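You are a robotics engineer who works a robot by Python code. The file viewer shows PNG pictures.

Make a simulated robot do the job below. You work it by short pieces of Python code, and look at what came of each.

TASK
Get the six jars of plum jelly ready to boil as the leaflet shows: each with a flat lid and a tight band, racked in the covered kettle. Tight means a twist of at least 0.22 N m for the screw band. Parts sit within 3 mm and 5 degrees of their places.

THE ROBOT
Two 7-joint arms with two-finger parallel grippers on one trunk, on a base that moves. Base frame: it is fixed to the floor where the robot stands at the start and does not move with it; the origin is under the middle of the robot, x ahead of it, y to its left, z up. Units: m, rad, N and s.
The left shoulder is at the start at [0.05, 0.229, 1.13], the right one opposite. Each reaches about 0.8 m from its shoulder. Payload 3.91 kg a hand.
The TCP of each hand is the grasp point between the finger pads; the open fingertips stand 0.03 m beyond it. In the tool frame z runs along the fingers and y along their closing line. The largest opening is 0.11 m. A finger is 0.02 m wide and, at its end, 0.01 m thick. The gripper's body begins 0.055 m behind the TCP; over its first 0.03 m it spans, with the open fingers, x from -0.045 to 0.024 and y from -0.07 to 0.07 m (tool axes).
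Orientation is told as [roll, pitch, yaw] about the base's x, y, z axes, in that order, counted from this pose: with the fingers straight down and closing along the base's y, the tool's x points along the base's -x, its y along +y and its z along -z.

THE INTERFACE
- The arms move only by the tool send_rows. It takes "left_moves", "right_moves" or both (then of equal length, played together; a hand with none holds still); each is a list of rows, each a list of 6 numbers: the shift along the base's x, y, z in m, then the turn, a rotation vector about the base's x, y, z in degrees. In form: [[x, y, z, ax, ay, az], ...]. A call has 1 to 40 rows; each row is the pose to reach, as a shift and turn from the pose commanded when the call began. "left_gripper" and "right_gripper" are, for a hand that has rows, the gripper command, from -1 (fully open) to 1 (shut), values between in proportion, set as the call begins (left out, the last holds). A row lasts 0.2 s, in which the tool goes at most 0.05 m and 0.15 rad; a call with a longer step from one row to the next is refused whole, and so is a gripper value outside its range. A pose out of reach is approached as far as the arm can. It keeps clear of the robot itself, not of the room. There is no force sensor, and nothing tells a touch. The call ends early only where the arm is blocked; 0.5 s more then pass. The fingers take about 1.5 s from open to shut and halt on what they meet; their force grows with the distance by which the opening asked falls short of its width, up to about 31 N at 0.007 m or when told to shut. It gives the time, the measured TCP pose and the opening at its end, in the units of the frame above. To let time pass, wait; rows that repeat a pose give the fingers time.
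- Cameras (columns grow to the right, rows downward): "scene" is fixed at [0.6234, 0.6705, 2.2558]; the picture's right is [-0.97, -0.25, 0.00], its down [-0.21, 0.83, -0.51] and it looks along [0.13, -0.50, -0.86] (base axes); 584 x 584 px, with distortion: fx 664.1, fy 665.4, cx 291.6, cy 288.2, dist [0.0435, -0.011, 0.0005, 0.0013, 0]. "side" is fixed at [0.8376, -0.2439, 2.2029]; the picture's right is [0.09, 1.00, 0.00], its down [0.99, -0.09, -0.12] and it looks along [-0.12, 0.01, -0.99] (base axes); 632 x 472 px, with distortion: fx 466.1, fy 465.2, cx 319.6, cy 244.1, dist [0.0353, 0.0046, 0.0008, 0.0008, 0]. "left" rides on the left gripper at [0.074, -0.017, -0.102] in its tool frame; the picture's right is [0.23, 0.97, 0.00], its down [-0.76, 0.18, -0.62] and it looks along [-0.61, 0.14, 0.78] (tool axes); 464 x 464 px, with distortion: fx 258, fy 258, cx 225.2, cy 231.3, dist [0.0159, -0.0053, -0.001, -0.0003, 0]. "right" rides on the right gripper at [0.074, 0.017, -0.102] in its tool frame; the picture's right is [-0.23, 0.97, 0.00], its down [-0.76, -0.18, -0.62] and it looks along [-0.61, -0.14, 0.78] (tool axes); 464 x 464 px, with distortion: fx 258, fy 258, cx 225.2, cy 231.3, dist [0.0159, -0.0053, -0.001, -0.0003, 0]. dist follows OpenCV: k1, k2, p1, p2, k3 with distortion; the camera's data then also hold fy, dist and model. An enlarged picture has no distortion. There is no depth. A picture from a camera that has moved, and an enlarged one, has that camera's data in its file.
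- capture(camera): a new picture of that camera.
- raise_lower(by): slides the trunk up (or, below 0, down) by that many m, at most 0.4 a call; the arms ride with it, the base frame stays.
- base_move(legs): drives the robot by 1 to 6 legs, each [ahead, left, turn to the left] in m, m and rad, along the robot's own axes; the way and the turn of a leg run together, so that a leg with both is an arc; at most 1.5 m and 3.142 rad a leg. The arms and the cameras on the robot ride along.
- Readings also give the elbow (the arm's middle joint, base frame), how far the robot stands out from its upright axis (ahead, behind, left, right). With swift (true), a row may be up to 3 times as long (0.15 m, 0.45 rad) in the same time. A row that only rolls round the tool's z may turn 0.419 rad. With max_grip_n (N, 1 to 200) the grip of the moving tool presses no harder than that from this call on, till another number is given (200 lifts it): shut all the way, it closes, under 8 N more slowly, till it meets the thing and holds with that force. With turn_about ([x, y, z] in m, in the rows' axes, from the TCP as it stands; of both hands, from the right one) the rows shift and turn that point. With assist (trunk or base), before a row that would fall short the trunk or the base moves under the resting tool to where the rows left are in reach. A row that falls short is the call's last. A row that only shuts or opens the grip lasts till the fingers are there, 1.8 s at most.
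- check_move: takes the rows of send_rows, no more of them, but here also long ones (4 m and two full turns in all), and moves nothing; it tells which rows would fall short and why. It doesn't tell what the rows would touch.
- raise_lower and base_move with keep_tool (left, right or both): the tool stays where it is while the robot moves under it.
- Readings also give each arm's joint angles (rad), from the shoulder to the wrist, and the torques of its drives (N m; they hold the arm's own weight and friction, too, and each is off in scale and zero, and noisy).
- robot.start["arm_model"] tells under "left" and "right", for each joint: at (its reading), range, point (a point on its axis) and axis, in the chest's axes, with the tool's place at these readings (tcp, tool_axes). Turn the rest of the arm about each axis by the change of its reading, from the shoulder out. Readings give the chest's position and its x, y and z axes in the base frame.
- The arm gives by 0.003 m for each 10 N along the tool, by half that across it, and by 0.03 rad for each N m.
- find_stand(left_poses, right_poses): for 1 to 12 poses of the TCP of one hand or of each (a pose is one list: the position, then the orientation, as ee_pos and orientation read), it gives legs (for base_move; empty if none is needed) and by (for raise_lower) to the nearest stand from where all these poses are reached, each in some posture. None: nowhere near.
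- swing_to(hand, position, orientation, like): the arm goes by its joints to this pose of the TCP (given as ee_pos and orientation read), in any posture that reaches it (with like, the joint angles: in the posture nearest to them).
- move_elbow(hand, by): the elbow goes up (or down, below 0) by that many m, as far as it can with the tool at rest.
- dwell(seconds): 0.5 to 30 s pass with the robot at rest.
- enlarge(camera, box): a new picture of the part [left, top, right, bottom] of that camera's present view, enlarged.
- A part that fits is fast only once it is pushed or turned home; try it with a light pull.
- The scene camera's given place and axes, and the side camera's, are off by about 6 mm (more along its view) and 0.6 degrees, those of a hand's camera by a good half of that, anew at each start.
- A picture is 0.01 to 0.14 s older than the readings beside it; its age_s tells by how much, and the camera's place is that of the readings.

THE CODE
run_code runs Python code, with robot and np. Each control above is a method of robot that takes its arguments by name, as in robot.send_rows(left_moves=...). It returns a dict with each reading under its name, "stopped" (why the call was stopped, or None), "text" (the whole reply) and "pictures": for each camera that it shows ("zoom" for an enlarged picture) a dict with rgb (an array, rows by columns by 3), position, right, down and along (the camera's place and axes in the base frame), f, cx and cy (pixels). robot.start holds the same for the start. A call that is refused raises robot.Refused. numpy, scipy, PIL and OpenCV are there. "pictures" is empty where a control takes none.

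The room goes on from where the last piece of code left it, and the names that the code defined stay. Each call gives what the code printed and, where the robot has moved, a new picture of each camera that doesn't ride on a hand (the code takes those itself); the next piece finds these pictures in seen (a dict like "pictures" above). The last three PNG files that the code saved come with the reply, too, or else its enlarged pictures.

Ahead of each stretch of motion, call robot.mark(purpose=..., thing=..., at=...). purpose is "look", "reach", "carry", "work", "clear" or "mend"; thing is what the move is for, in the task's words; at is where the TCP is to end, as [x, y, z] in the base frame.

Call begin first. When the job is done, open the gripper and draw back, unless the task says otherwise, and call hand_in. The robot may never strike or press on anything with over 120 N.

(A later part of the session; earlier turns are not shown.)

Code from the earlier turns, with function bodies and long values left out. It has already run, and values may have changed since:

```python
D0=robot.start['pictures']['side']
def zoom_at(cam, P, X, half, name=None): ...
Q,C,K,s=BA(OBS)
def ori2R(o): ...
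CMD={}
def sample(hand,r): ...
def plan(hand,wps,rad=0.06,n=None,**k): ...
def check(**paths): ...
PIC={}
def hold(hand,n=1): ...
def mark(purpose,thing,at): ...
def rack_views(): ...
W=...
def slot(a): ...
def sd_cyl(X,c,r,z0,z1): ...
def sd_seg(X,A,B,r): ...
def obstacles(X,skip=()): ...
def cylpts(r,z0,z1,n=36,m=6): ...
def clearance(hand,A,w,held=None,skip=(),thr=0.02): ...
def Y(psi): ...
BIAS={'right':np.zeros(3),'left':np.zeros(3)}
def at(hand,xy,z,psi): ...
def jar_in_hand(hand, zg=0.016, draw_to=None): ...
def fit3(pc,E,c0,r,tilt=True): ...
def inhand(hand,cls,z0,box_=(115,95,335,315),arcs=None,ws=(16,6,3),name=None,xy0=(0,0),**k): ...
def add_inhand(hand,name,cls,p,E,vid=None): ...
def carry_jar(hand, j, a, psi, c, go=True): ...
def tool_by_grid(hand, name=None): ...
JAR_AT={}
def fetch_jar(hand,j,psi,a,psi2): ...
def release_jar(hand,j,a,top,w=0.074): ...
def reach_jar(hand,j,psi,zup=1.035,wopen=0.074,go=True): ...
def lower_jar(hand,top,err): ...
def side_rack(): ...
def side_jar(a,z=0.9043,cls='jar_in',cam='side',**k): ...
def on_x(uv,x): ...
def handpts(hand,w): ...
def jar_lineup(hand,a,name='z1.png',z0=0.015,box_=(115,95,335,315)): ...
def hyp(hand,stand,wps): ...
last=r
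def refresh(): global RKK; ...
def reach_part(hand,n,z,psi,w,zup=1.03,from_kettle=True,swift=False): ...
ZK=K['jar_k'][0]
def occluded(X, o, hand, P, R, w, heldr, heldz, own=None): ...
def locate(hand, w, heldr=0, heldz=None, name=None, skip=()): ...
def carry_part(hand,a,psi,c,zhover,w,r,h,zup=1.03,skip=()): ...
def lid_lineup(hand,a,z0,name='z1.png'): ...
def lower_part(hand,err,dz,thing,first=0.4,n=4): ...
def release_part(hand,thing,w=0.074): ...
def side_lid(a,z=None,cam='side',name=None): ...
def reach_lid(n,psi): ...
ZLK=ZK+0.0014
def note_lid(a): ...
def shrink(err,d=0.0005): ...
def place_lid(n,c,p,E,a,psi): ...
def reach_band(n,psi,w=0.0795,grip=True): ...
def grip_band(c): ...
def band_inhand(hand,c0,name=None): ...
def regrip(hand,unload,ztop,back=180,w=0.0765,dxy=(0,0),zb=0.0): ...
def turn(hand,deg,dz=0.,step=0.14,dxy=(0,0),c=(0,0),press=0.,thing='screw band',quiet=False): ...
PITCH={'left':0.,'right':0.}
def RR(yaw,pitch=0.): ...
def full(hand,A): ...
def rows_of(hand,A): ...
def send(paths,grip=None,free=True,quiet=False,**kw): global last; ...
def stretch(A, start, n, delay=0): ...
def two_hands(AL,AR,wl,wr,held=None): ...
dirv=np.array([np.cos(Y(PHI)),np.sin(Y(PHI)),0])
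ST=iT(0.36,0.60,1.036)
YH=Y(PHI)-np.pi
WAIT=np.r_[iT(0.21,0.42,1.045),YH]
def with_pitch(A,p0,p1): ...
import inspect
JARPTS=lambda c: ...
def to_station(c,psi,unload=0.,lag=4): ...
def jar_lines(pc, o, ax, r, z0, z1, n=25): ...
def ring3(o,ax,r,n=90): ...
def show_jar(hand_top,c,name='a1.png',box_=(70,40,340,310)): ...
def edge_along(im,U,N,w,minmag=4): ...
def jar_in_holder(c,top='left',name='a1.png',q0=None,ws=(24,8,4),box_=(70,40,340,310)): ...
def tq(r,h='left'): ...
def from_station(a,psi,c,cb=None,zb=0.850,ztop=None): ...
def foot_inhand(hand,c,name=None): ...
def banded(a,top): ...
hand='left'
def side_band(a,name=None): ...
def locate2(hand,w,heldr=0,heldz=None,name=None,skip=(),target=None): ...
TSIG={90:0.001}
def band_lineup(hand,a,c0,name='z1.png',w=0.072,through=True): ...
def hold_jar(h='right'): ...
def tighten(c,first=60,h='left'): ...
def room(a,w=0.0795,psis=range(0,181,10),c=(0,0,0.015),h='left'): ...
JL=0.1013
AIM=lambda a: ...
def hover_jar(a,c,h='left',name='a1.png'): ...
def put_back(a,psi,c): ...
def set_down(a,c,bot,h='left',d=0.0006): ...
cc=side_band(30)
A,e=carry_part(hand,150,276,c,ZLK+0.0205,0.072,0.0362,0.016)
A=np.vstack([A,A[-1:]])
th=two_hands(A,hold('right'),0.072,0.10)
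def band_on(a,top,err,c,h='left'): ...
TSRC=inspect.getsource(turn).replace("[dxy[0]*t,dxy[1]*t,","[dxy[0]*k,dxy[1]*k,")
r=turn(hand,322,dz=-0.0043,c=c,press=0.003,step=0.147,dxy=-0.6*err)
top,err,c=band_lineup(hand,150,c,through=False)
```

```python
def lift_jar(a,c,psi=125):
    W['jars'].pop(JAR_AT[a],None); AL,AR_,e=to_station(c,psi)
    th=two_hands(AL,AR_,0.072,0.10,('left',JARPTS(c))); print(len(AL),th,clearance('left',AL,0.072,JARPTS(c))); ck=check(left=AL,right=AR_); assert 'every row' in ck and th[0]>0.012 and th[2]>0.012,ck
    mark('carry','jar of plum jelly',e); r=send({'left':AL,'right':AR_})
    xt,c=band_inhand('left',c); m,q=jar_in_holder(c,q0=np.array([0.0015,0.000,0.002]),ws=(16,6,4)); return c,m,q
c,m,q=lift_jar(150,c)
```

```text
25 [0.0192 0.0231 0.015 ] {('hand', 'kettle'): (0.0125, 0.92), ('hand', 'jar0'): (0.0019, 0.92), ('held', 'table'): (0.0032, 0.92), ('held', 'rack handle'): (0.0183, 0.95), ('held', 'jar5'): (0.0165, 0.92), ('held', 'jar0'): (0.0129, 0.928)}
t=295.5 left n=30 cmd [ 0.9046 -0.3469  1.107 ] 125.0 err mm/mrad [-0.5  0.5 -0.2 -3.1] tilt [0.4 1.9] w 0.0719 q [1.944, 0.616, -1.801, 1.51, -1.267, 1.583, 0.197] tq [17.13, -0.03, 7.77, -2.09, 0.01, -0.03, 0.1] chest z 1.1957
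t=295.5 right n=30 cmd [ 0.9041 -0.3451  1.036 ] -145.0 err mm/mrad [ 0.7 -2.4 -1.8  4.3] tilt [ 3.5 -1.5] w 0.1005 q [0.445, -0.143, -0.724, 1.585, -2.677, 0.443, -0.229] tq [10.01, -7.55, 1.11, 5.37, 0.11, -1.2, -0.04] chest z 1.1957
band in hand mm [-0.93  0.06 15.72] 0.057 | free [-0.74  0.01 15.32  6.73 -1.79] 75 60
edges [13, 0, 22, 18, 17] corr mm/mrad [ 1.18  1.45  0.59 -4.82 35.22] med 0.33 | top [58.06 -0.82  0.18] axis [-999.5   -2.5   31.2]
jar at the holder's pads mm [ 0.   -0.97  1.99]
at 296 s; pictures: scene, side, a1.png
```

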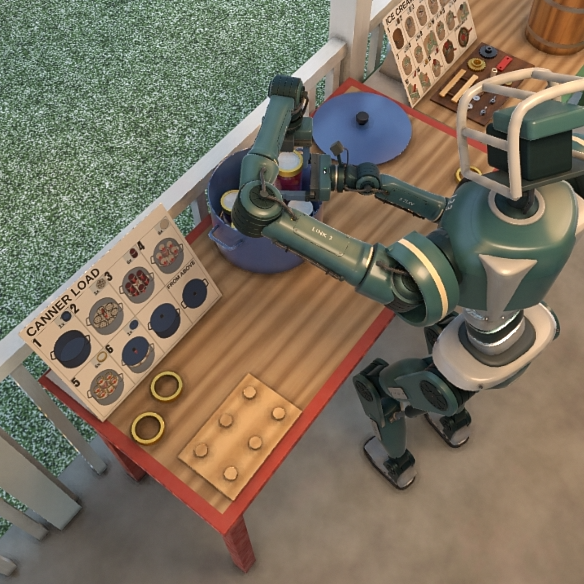

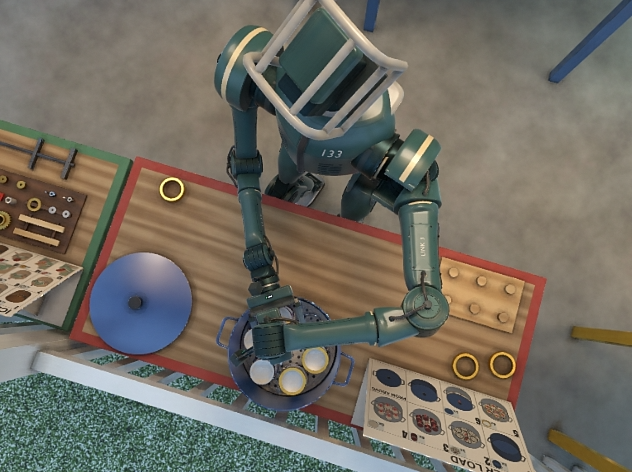

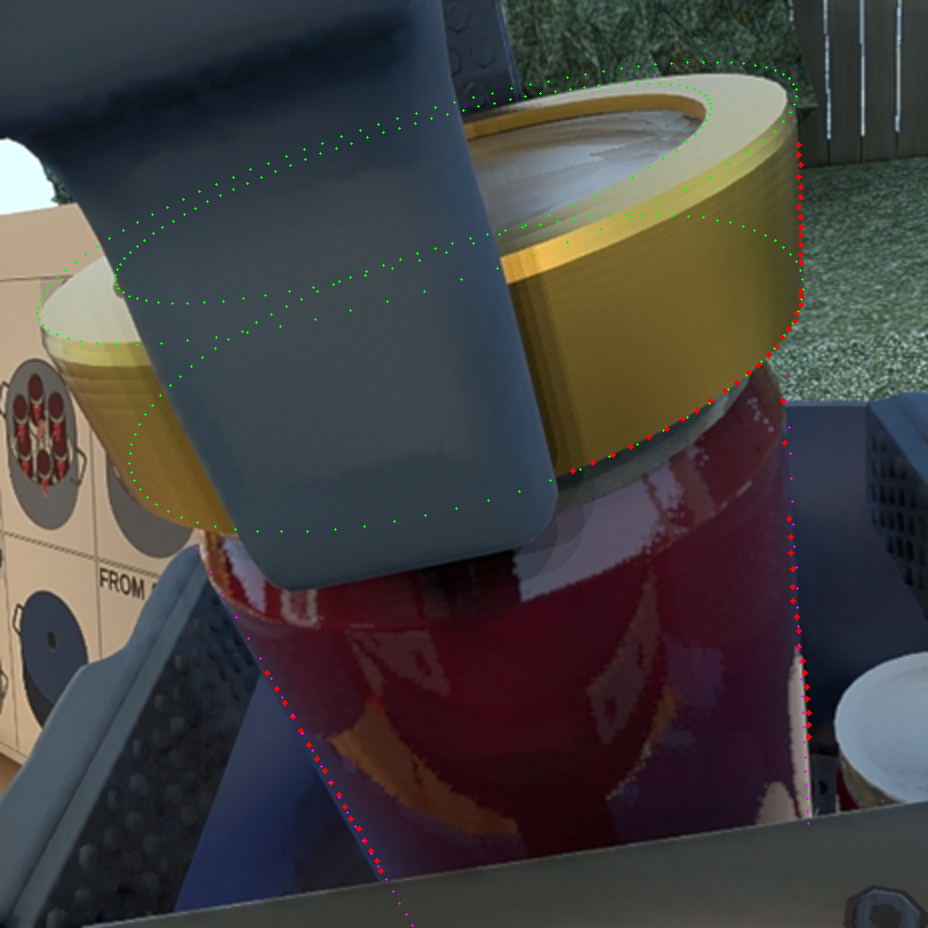

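```python
def hold_jar(m,h='right',y0=0.00045):
    dy=m[1]-y0; g=CMD[h].copy(); n=1
    if abs(dy)>0.0009: g[:3]+=RR(g[3],PITCH[h])[:,1]*(dy-np.sign(dy)*0.0005); n=4
    mark('work','jar of plum jelly',g); r=send({h:np.tile(g,(n,1))},grip={h:1},free=False,quiet=True,max_grip_n=200); print('holder',r[h+'_width'])
    if r[h+'_width']>0.0695: r=send({h:hold(h)},free=False,quiet=True); print('holder',r[h+'_width'])
    assert 0.066<r[h+'_width']<0.070
def tighten(c,first=22,h='left'):
    tot=0; d=first
    while True:
        r=turn(h,d,dz=-0.0048*d/360,c=c,quiet=True,step=0.147); tot+=d; t_,ye=tq(r,h); est=0.6*t_+0.4*(ye-0.003)/0.026
        print(round(tot),'torque',round(t_,3),'yaw err mrad',round(ye*1000,1),'est',round(est,2),'q7',r[h+'_joint angles'][6],r['left_width'],r['right_width'])
        if t_>0.42 and est>0.40: return tot
        d=18 if est<0.12 else max(5,(0.58-est)/0.027)
        if abs(r[h+'_joint angles'][6])+np.radians(d)>2.8 or tot>165: raise RuntimeError('no room')
BIAS['right']=np.array([0.0004,-0.0019,0])
hold_jar(m); tot=tighten(c)
xt,c=band_inhand('left',c); PIC['right']=sample('right',last); m,q=jar_in_holder(c,q0=q[:3],ws=(12,6,4)); print(room(150,c=c,psis=range(100,200,10)))
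```

```text
holder 0.0673
22 torque 0.088 yaw err mrad 3.0 est 0.05 q7 -0.173 0.0719 0.0673
40 torque 0.038 yaw err mrad 1.1 est -0.01 q7 -0.483 0.0719 0.0673
58 torque 0.928 yaw err mrad 31.3 est 0.99 q7 -0.768 0.0717 0.0673
band in hand mm [ 1.61  0.06 16.08] 0.07 | free [  1.77   0.01  15.76   5.56 -11.25] 75 60
edges [14, 0, 40, 8, 20] corr mm/mrad [ 1.67 -0.23  1.37 14.5  27.63] med 0.22 | top [56.61  0.06  1.23] axis [-999.7    6.9   25.3]
jar at the holder's pads mm [0.   0.44 2.67]
{100: np.float64(-1.5), 110: np.float64(-1.5), 120: np.float64(-0.7), 130: np.float64(-1.2), 140: np.float64(1.5), 150: np.float64(7.1), 160: np.float64(4.6), 170: np.float64(2.8), 180: np.float64(3.5), 190: np.float64(2.3)}
at 301 s; pictures: scene, side, a1.png
```

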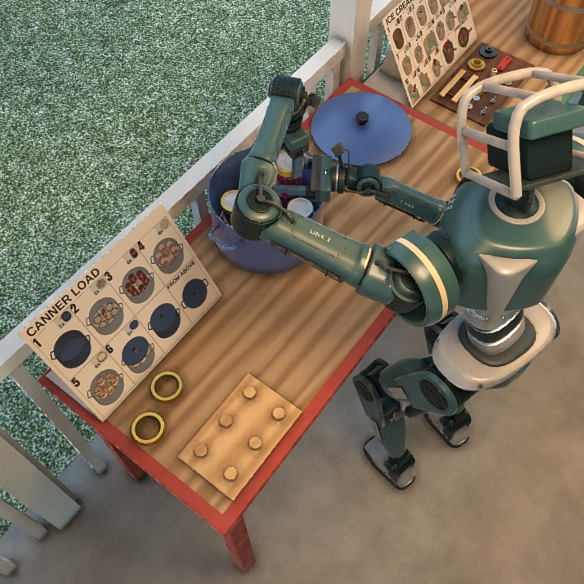

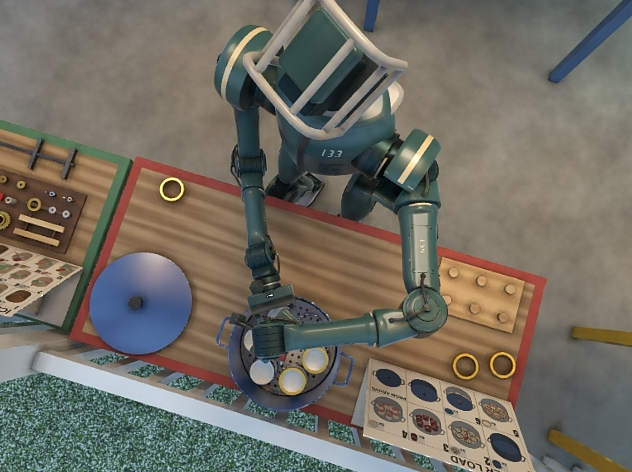

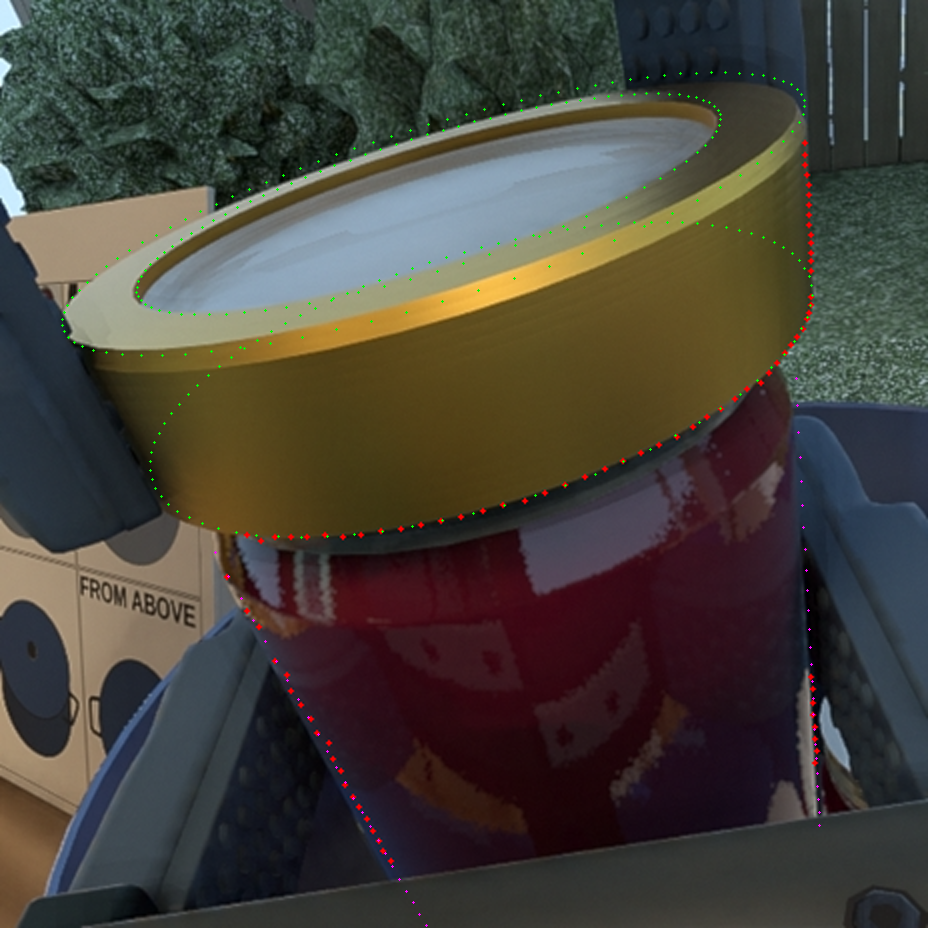

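```python
c,fb,bot,top=put_back(150,152,c)
```

```text
0.1006 0.0717
band in hand mm [ 1.59  0.09 16.12] 0.076 | free [  1.78   0.05  15.72   6.09 -10.87] 75 60
delay 9 24 [0.0303 0.0234 0.0133] {('held', 'jar0'): (0.0154, 0.995), ('held', 'jar5'): (0.0185, 0.998), ('held', 'rack handle'): (0.0189, 0.968)}
every row is in reach
t=306.7 left n=24 cmd [ 0.9099 -0.279   0.9682] 152.0 err mm/mrad [-1.2 -0.6  1.  -0.6] tilt [2.3 3.3] w 0.0717 q [1.758, 0.836, -1.929, 1.758, -1.482, 1.337, 0.7] tq [15.34, -0.2, 8.21, -0.25, 0.0, 0.02, 0.13] chest z 1.1927
t=306.7 right n=24 cmd [ 0.6965 -0.4541  1.045 ] -145.0 err mm/mrad [ 0.2 -1.3  1.   0.4] tilt [ 0.  -3.1] w 0.1006 q [0.14, 0.557, -0.515, 2.265, -2.313, 0.454, -0.188] tq [6.69, 3.37, 2.32, 4.52, 0.1, -1.18, -0.02] chest z 1.1927
band in hand mm [ 1.67  0.07 15.79] 0.074 | free [  1.74   0.07  15.67   2.18 -10.4 ] 75 60
foot in hand [  1.23  -0.74 115.09] 70 0.064
locate {90: 71, 270: 16, 210: 128} holes 8 corr [ 0.6   0.18 -0.36 -1.13  1.9   0.25] sd [0.19 0.18 0.19] res 0.057 {90: [-0.37, 0.09], 270: [-0.01, -0.04], 210: [0.04, 0.03]}
foot [ 0.91   -0.2798  0.8517] off aim mm [-0.54  0.5 ] off ring [-0.8   0.89] top off aim [-0.35 -0.47] bias [-0.63 -0.45  0.62]
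at 307 s; pictures: scene, side, a2.png, a1.png
```

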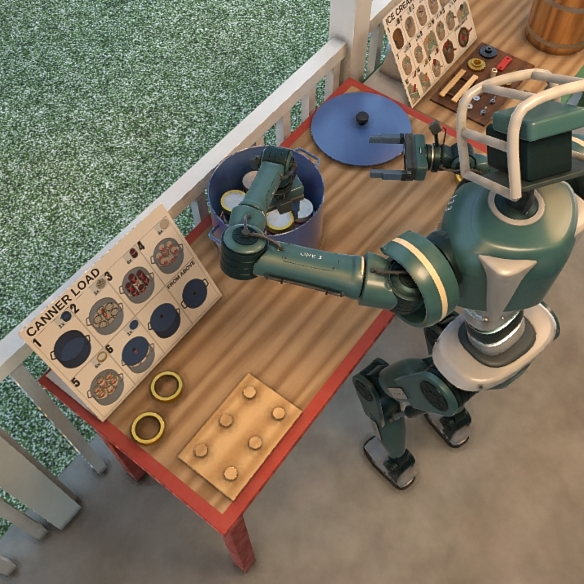

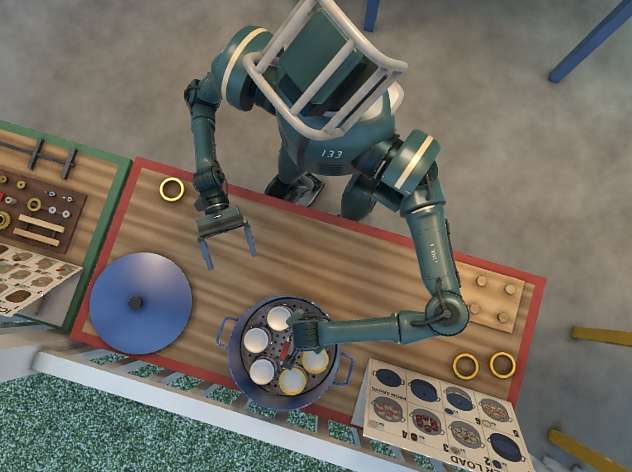

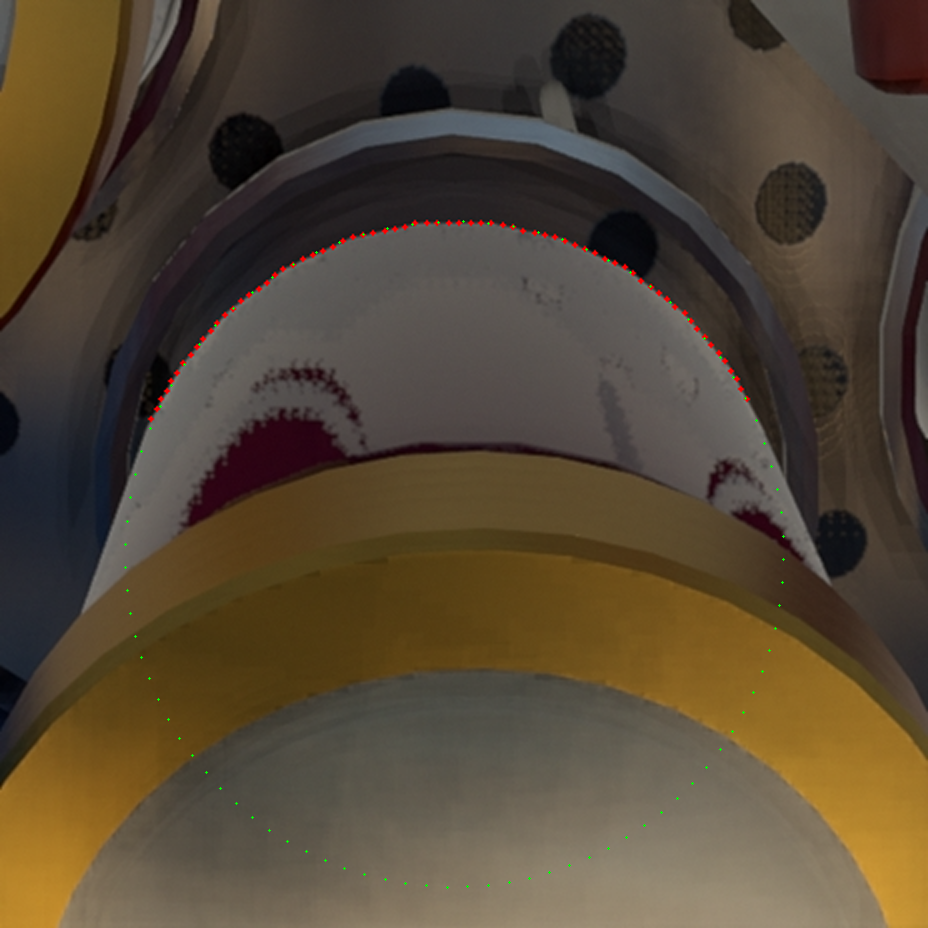

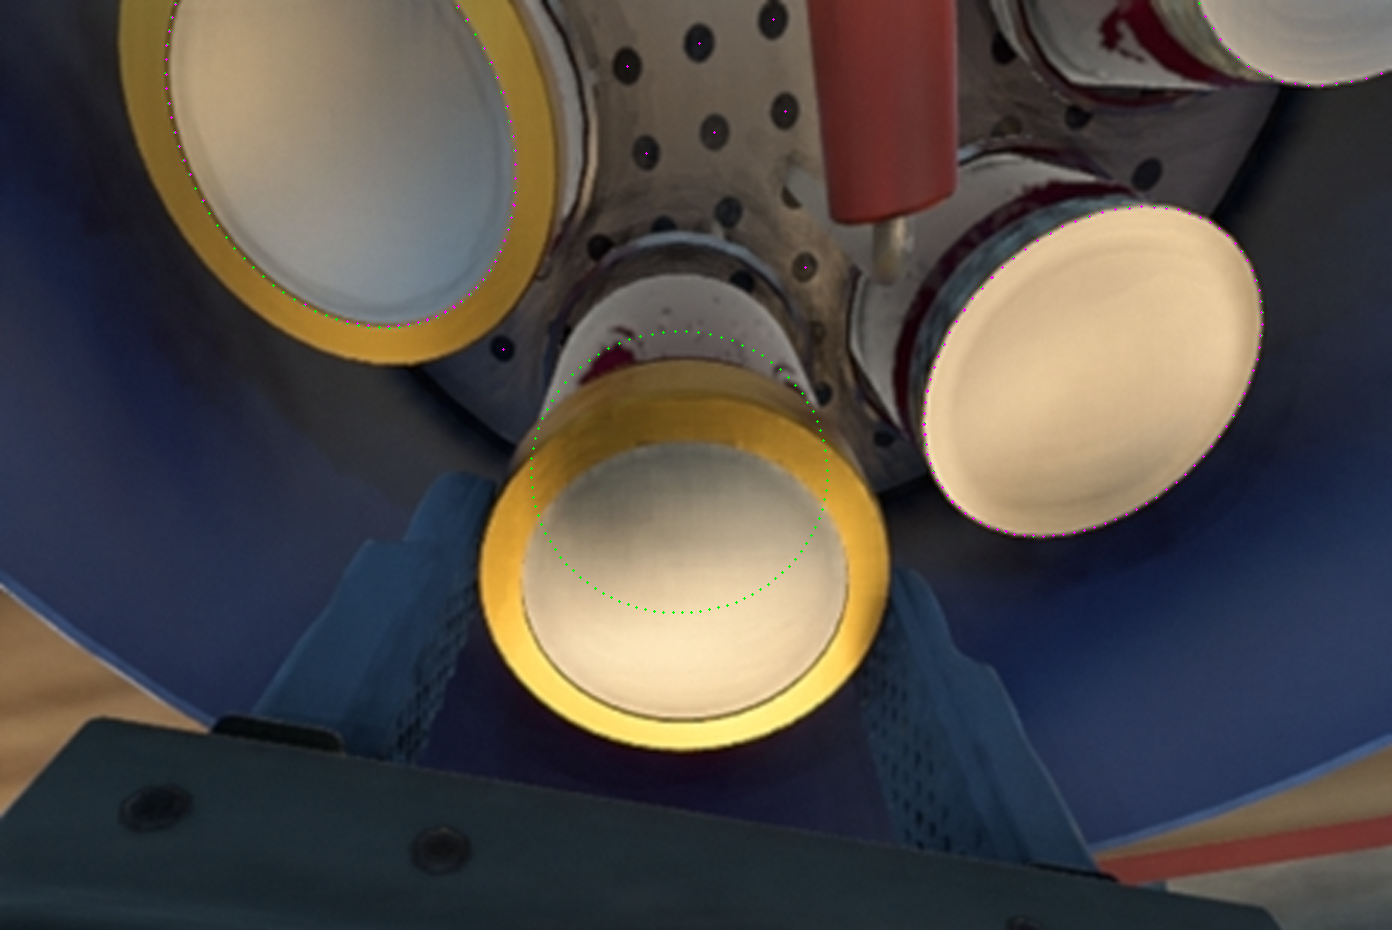

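```python
def from_station(a,psi,c,cb=None,zb=0.850):
    cb=c if cb is None else cb; s0=CMD['left'].copy(); off=ori2R([0,0,Y(psi)])@np.r_[cb[:2],0]
    e=at('left',AIM(a)-off[:2],zb+JL+c[2]+0.0008,psi); dy=e[3]-s0[3]; L=np.linalg.norm((e-s0)[:2])
    w2=e.copy(); w2[2]=s0[2]-0.005; w2[3]=s0[3]+dy*L/(L+0.10); w1=e.copy(); w1[2]=0.995
    AL=plan('left',[w2,w1,e],rad=[0.04,0.005],v0=0.15,v1=0.06,w=0.147); AL=np.vstack([AL,AL[-1:]])
    m=np.r_[ST-0.10*dirv,YH]; m[2]=ST[2]+0.002; B=plan('right',[m,WAIT],rad=0.05,v0=0.25,v1=0.15)
    for dl in range(0,8):
        A=np.vstack([np.tile(s0,(dl,1)),AL]); th=two_hands(A,B,0.072,0.10,('left',JARPTS(c)))
        if th[0]>0.0115 and th[2]>0.011: break
    print('delay',dl,len(A),th,clearance('left',A,0.072,JARPTS(c))); ck=check(left=A,right=B); assert 'every row' in ck and th[0]>0.0115 and th[2]>0.011,ck
    return A,B,e
c,top=set_down(150,c,np.r_[AIM(150),bot[2]])
```

```text
t=308.2 left n=6 cmd [ 0.9099 -0.279   0.9222] 152.0 err mm/mrad [-1.   0.8  1.8  0.1] tilt [-0.3  3.9] w 0.0717 q [1.672, 0.815, -1.967, 1.726, -1.545, 1.241, 0.703] tq [12.78, 0.31, 6.34, 0.51, -0.13, -0.3, 0.16] chest z 1.1954
band in hand mm [ 1.59  0.12 16.05] 0.062 | free [  1.75   0.07  15.68   5.19 -11.03] 75 60
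locate {90: 50, 210: 94} holes 7 corr [ 0.61 -1.01  0.05 -0.26  0.7  -0.18] sd [0.17 0.15 0.2 ] res 0.039 {90: [-0.45, 0.1], 210: [-0.04, -0.01]}
top [ 0.9103 -0.2805  0.908 ] above rim 3.12 off ring [-0.48  0.19] off aim [-0.22 -0.2 ] foot off aim [-0.25  0.57]
at 308 s; pictures: scene, side, a1.png
```

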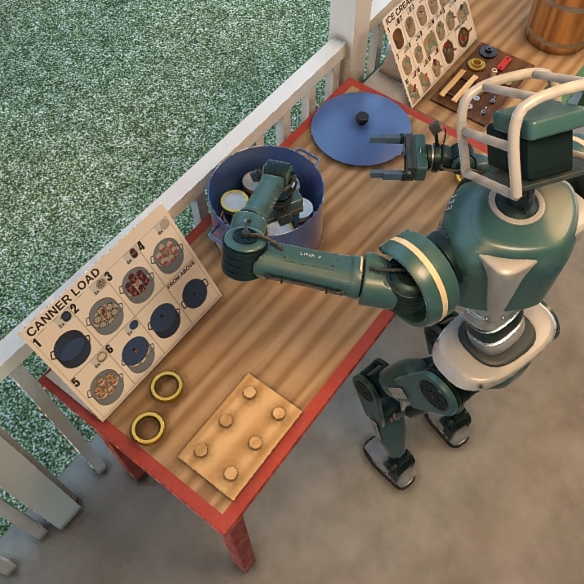

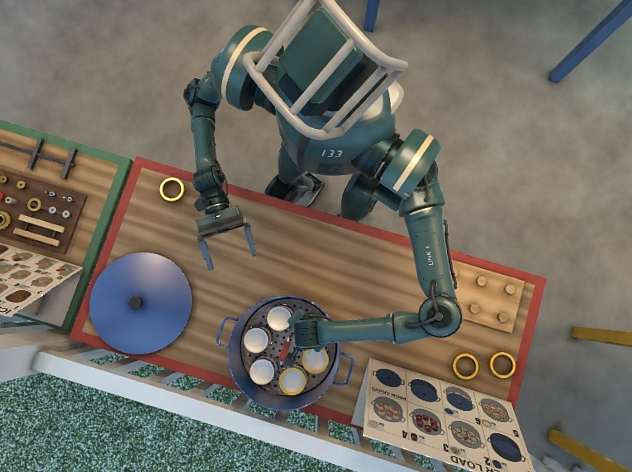

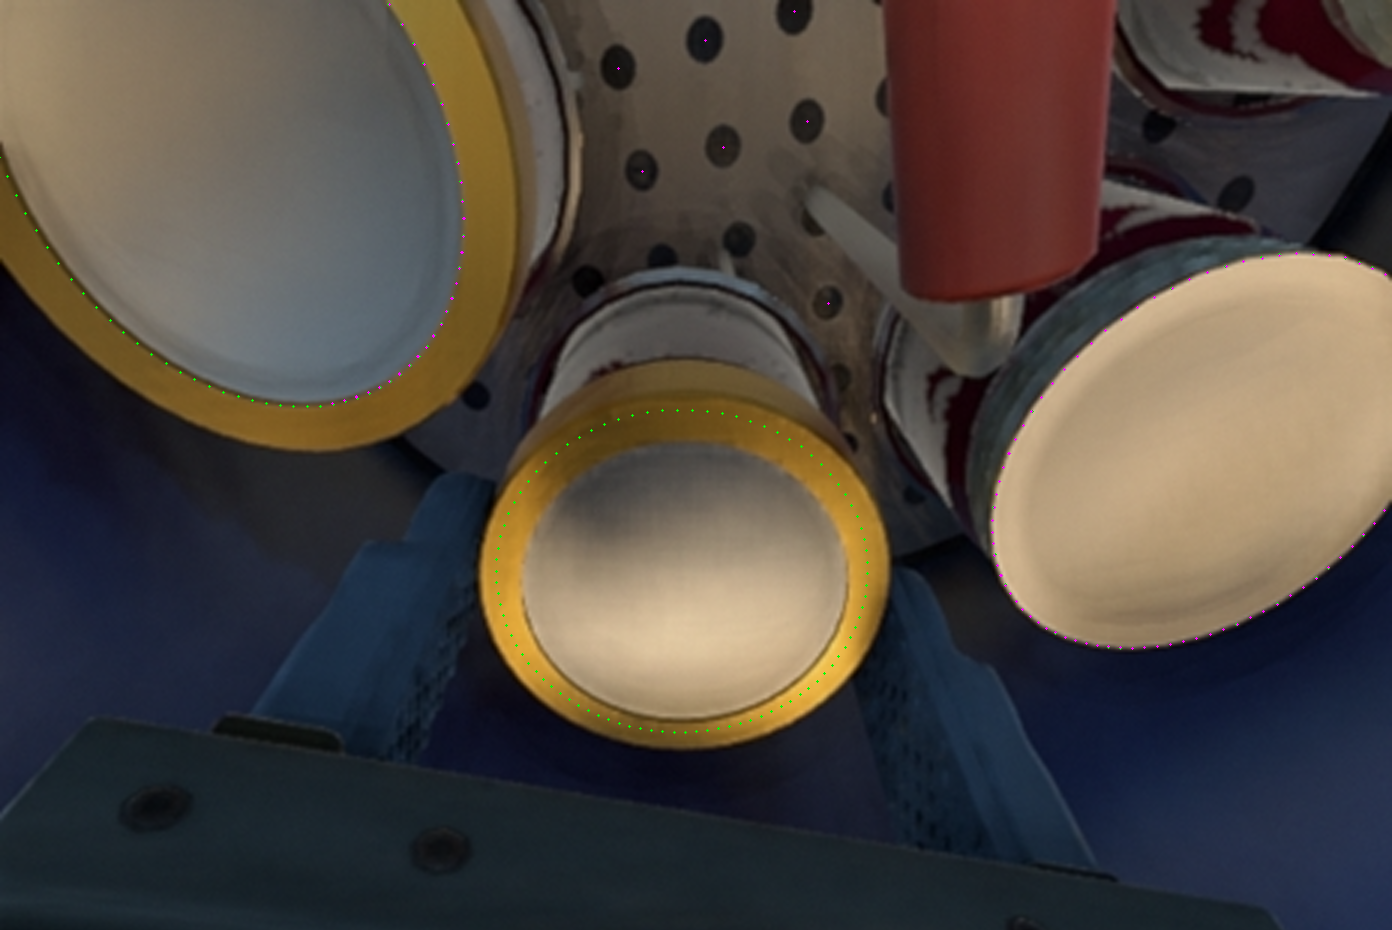

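```python
banded(150,top); TSIG[150]=0.0007
release_part(hand,'jar of plum jelly',0.0795); print(last['left_width'])
c,p,E=reach_band('band1',205,grip=False)
side_rack(); side_band(90); side_band(30); cc=side_band(150); side_lid(210); side_lid(270); zoom_at('side',D0,np.r_[C['kettle'],0.9],0.16,'a1.png')
```

```text
0.0798
19 {('hand', 'kettle'): (0.0187, 0.922), ('hand', 'jar5'): (0.0087, 0.922), ('hand', 'jar0'): (0.0081, 0.922), ('hand', 'jar2b'): (0.0034, 0.922), ('hand', 'band1'): (0.0031, 0.838), ('hand', 'table'): (0.002, 0.831), ('hand', 'band0'): (0.0163, 0.831)} every row is in reach
t=312.9 left n=19 cmd [1.0675 0.1547 0.8306] 205.0 err mm/mrad [-0.7  0.6 -1.7 -3. ] tilt [-2.9 -1.9] w 0.0798 q [1.461, 1.484, -2.119, 1.11, -1.246, 0.983, 0.264] tq [6.99, 3.15, 4.78, -0.88, -0.09, -0.1, 0.16] chest z 1.1956
band_in in hand: level fit mm [-0.86  0.44 15.3 ] 0.024 | free fit [-0.86  0.46 15.31 -0.47 -2.8 ] 0.018 116
rack moved mm/mrad [ 0.02 -0.15 -2.49] 24
band on 90 [ 0.9961 -0.2729  0.9078] 120 [1.     0.0001] off ring mm [-0.23 -2.  ] off stored [ 0.11 -0.04]
band on 30 [ 1.0458 -0.3394  0.9078] 120 [1.     0.0001] off ring mm [-1.8   0.69] off stored [0.03 0.08]
band on 150 [ 0.9108 -0.2803  0.9078] 120 [1. 0.] off ring mm [-0.    0.42] off stored [ 0.51 -0.54]
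lid on 210 side [ 0.8763 -0.3599  0.9068] 120 [1.     0.0001] off its jar mm [-0.58 -0.01]
lid on 270 side [ 0.9289 -0.428   0.9068] 120 [1.     0.0001] off its jar mm [-0.22  0.17]
at 313 s; pictures: scene, side, z1.png, a1.png
```

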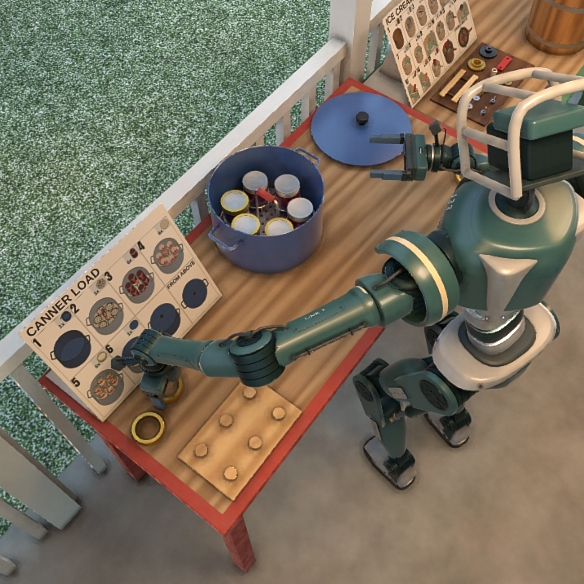

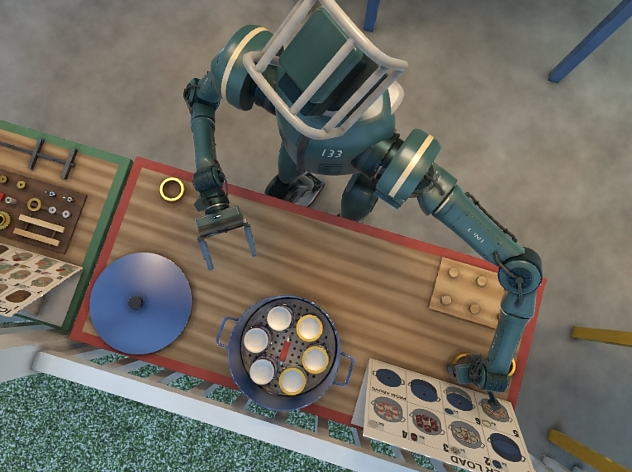

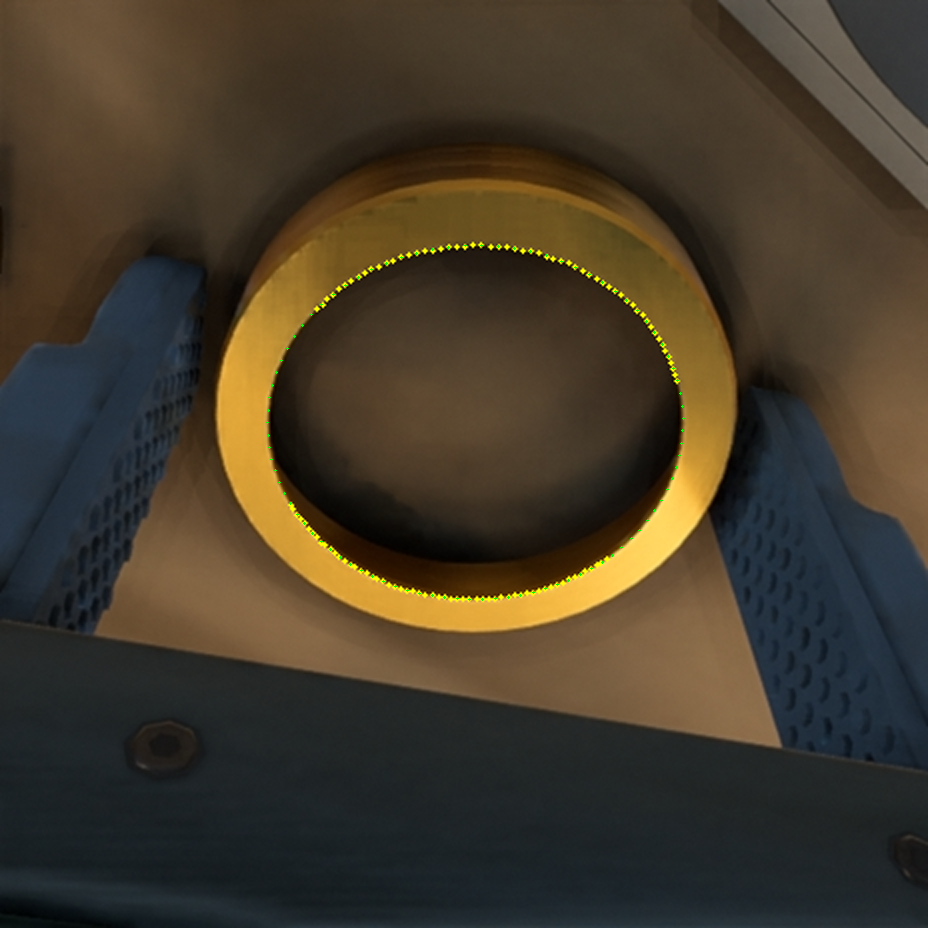

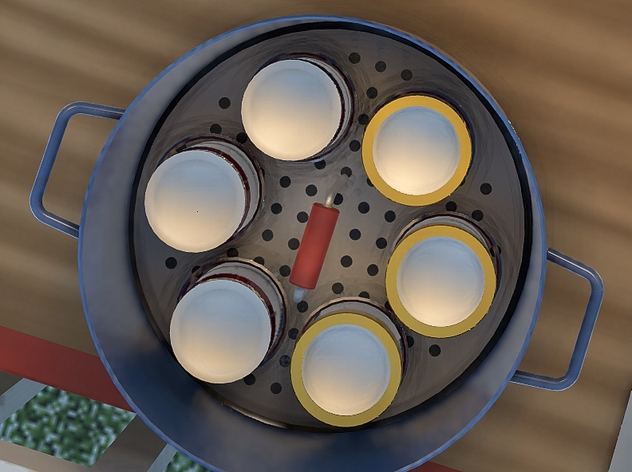

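```python
banded(150,cc); TSIG[150]=0.0005
c=grip_band(c); W['bands'].pop('band1')
A,e=carry_part(hand,210,270,c,ZLK+0.0205,0.072,0.0362,0.016); A=np.vstack([A,A[-1:]]); th=two_hands(A,hold('right'),0.072,0.10); print(th); assert th[0]>0.03
print(two_hands(np.array([e+[0,0,-0.02,-t] for t in np.linspace(0,5.7,30)]),hold('right'),0.072,0.10))
mark('carry','screw band',e); send({hand:A})
top,err,c=band_lineup(hand,210,c)
```

```text
width 0.0712
band_in in hand: level fit mm [-0.93  0.04 15.51] 0.023 | free fit [-0.95  0.06 15.56 -1.21 -2.73] 0.016 116
19 {('hand', 'table'): (0.002, 0.831), ('hand', 'band0'): (0.0197, 0.831), ('hand', 'kettle'): (0.0084, 0.942), ('hand', 'jar3'): (0.0124, 0.942), ('hand', 'jar5'): (0.0062, 0.942), ('held', 'table'): (0.0005, 0.831), ('held', 'rack handle'): (0.0176, 0.942), ('held', 'jar5'): (0.0045, 0.942), ('held', 'jar2b'): (0.0131, 0.942), ('held', 'jar3'): (0.0177, 0.942)} every row is in reach
[0.1076 0.1251]
[0.0549 0.1251]
t=318.1 left n=20 cmd [ 0.8775 -0.359   0.9423] 270.0 err mm/mrad [-0.6  0.2 -0.4 -1.7] tilt [-0.1 -0. ] w 0.0712 q [1.623, 0.585, -1.845, 1.59, -1.531, 1.325, 2.866] tq [15.42, 0.61, 6.59, -0.04, -0.08, -0.01, 0.2] chest z 1.1959
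band in hand mm [-0.82  0.09 15.4 ] 0.036 | free [-0.83  0.1  15.43 -0.68 -3.  ] 75 60
locate {150: 60, 330: 15, 90: 6, 270: 22, 210: 4} holes 13 corr [-0.45  0.24 -0.02 -1.15  0.35  0.61] sd [0.18 0.23 0.27] res 0.067 {330: [-0.13, 0.06], 90: [-0.1, -0.13], 270: [0.02, -0.01], 210: [0.06, -0.0], 150: [0.09, -0.66]}
band top [ 0.8762 -0.3594  0.9265] above rim mm 21.64 off mm [-0.44  0.61] bias [-1.05  0.49 -0.37]
at 318 s; pictures: scene, side, z1.png
```

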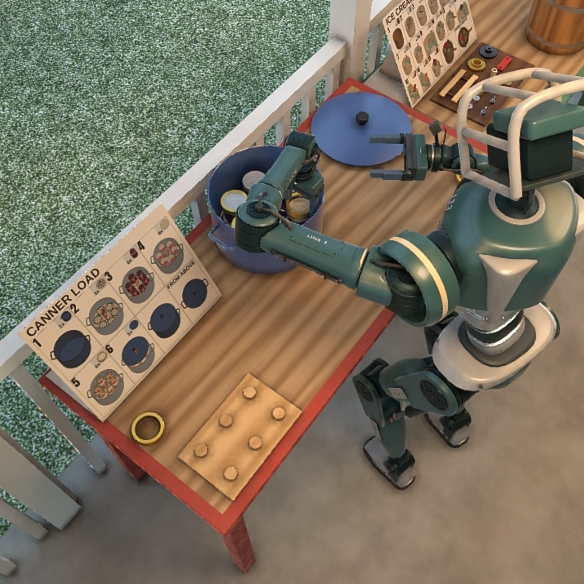

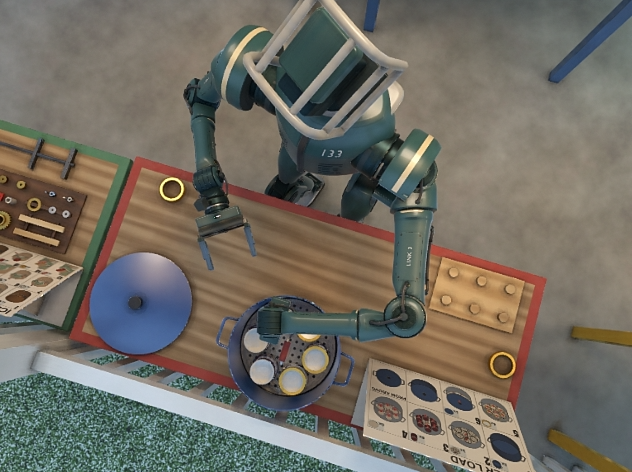

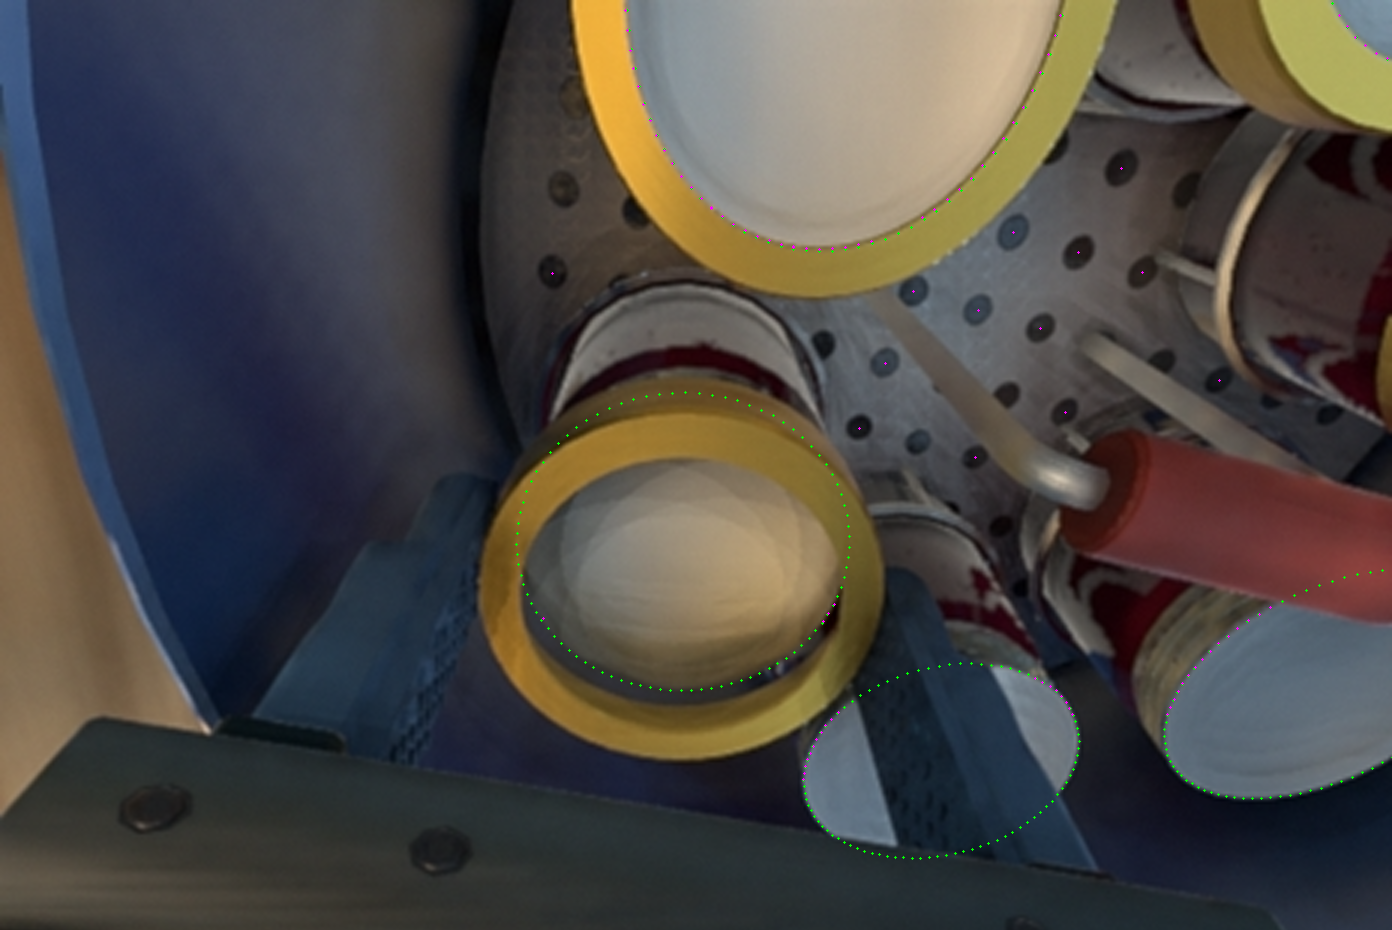

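```python
top,err,c=band_on(210,top,err,c)
assert 0.0068<top[2]-ZK<0.0092 and np.linalg.norm(err)<0.0016
r=turn(hand,322,dz=-0.0043,c=c,press=0.003,step=0.147,dxy=-0.5*err); print(tq(r))
top,err,c=band_lineup(hand,210,c,through=False)
```

```text
t=319.1 left n=4 cmd [ 0.8776 -0.3593  0.9276] 270.0 err mm/mrad [-1.6  0.1  0.4 -1.5] tilt [ 0.8 -1.2] w 0.0712 q [1.599, 0.576, -1.854, 1.578, -1.548, 1.304, 2.866] tq [14.11, 0.63, 5.62, -0.07, -0.19, -0.12, 0.17] chest z 1.1959
band in hand mm [-0.86  0.08 15.48] 0.039 | free [-0.91  0.11 15.59 -2.05 -2.16] 75 60
locate {150: 43, 330: 9, 270: 6} holes 10 corr [ 0.44  0.43  0.53 -0.68  0.3   0.65] sd [0.22 0.25 0.3 ] res 0.042 {330: [-0.07, 0.04], 270: [-0.01, 0.01], 150: [-0.14, -0.55]}
band top [ 0.8763 -0.3595  0.9131] above rim mm 8.23 off mm [-0.32  0.42] bias [-1.14  0.53  0.93]
t=327.5 left n=40 cmd [ 0.8772 -0.3595  0.9203] -52.0 err mm/mrad [-0.7 -0.3  3.1  5.1] tilt [ 1.7 -1.8] w 0.0712 q [1.58, 0.576, -1.836, 1.571, -1.564, 1.314, -2.751] tq [12.49, 1.31, 5.15, 0.2, -0.28, -0.14, 0.05] chest z 1.194
(0.06799999999999999, np.float64(0.005219334668436698))
band in hand mm [-0.7  -0.01 15.23] 0.036 | free [-0.83  0.03 15.51 -5.    0.35] 75 60
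locate {90: 13, 150: 69} holes 8 corr [-0.11  0.67  0.39 -0.23  0.05  0.55] sd [0.25 0.2  0.35] res 0.044 {90: [-0.31, -0.21], 150: [-0.22, -0.26]}
band top [ 0.8767 -0.3598  0.9086] above rim mm 3.75 off mm [0.1 0.2] bias [-0.76  0.37  3.5 ]
at 327 s; pictures: scene, side, z1.png
```

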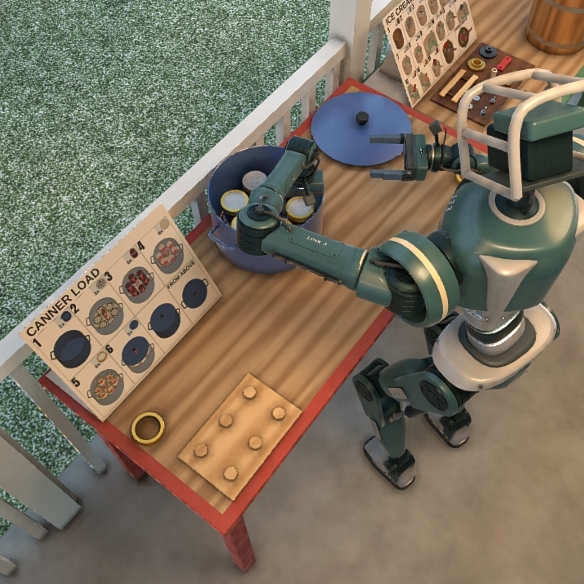

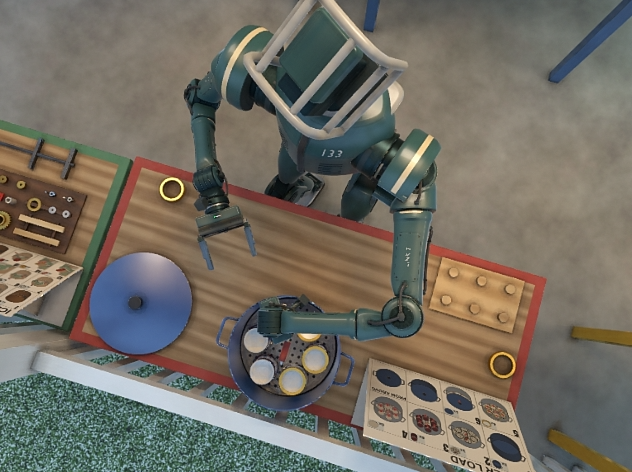

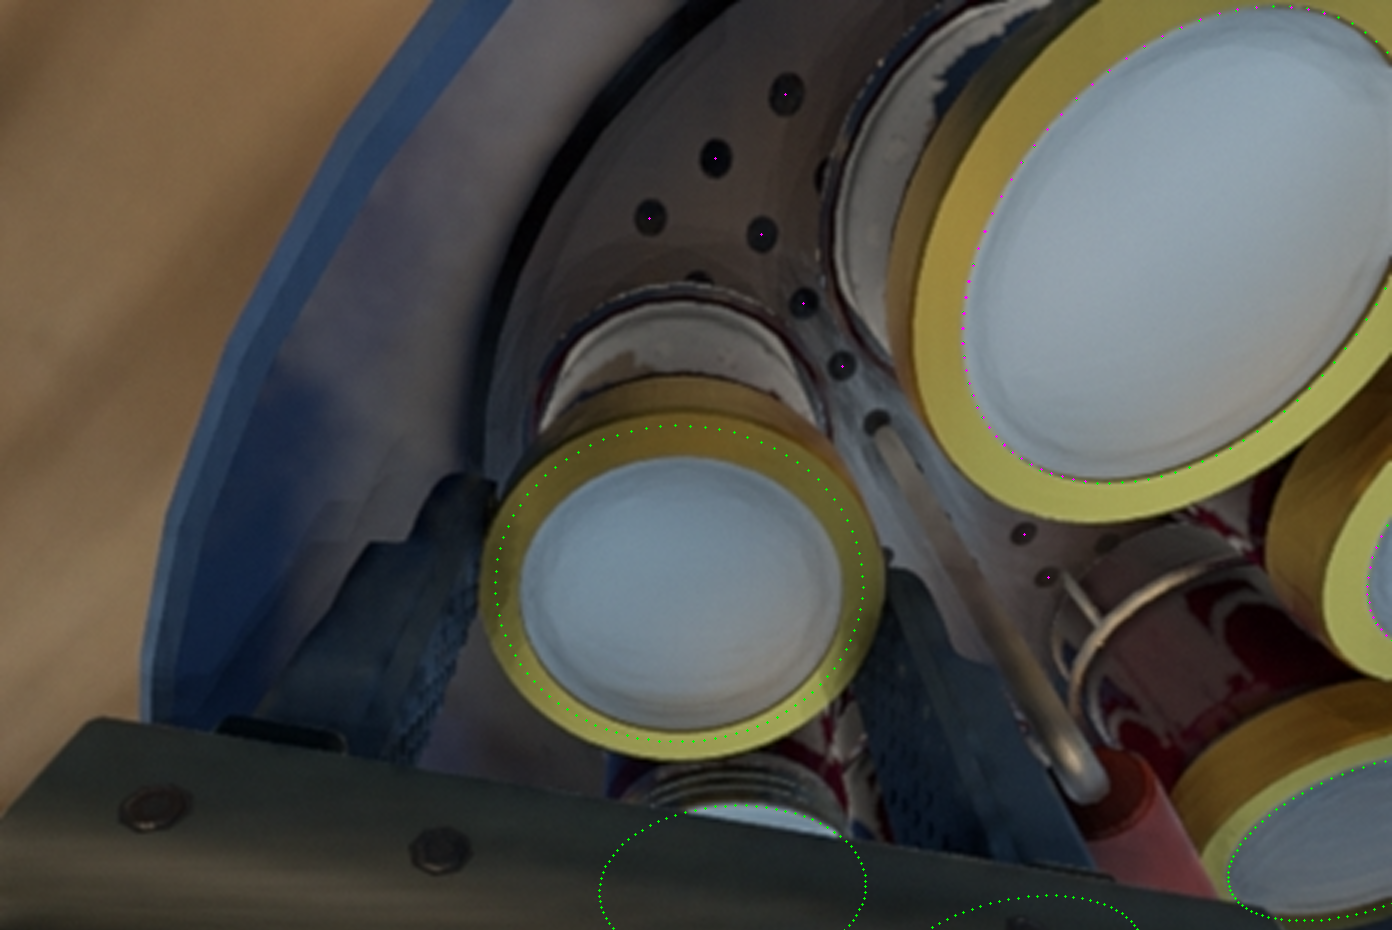

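```python
c,m,q=lift_jar(210,c)
```

```text
26 [0.0189 0.0231 0.0141] {('hand', 'kettle'): (0.0052, 0.92), ('hand', 'rack handle'): (0.0031, 0.92), ('held', 'table'): (0.004, 0.92), ('held', 'rack handle'): (0.018, 0.92), ('held', 'jar3'): (0.0159, 0.92), ('held', 'jar2b'): (0.0142, 0.929)}
t=333.9 left n=31 cmd [ 0.9045 -0.3467  1.1067] 125.0 err mm/mrad [-1.3 -0.   0.  -0.8] tilt [2.6 2. ] w 0.0712 q [1.988, 0.607, -1.861, 1.51, -1.229, 1.553, 0.188] tq [17.04, -0.5, 7.7, -1.58, 0.02, -0.04, 0.19] chest z 1.1944
t=333.9 right n=31 cmd [ 0.904  -0.3442  1.036 ] -145.0 err mm/mrad [-0.1 -0.8 -2.1  0.1] tilt [-0.6 -4.3] w 0.1006 q [0.431, -0.155, -0.714, 1.59, -2.677, 0.45, -0.251] tq [9.76, -8.05, 0.9, 5.42, 0.16, -1.21, -0.03] chest z 1.1944
band in hand mm [-0.78  0.03 15.42] 0.046 | free [-0.75 -0.01 15.35  1.69  3.71] 75 60
edges [12, 12, 23, 13, 16] corr mm/mrad [ 1.45 -0.62  0.2   4.82 40.67] med 0.46 | top [58.86  0.22 -0.59] axis [-999.4    0.3   35.2]
jar at the holder's pads mm [0.   0.24 1.48]
at 334 s; pictures: scene, side, a1.png
```

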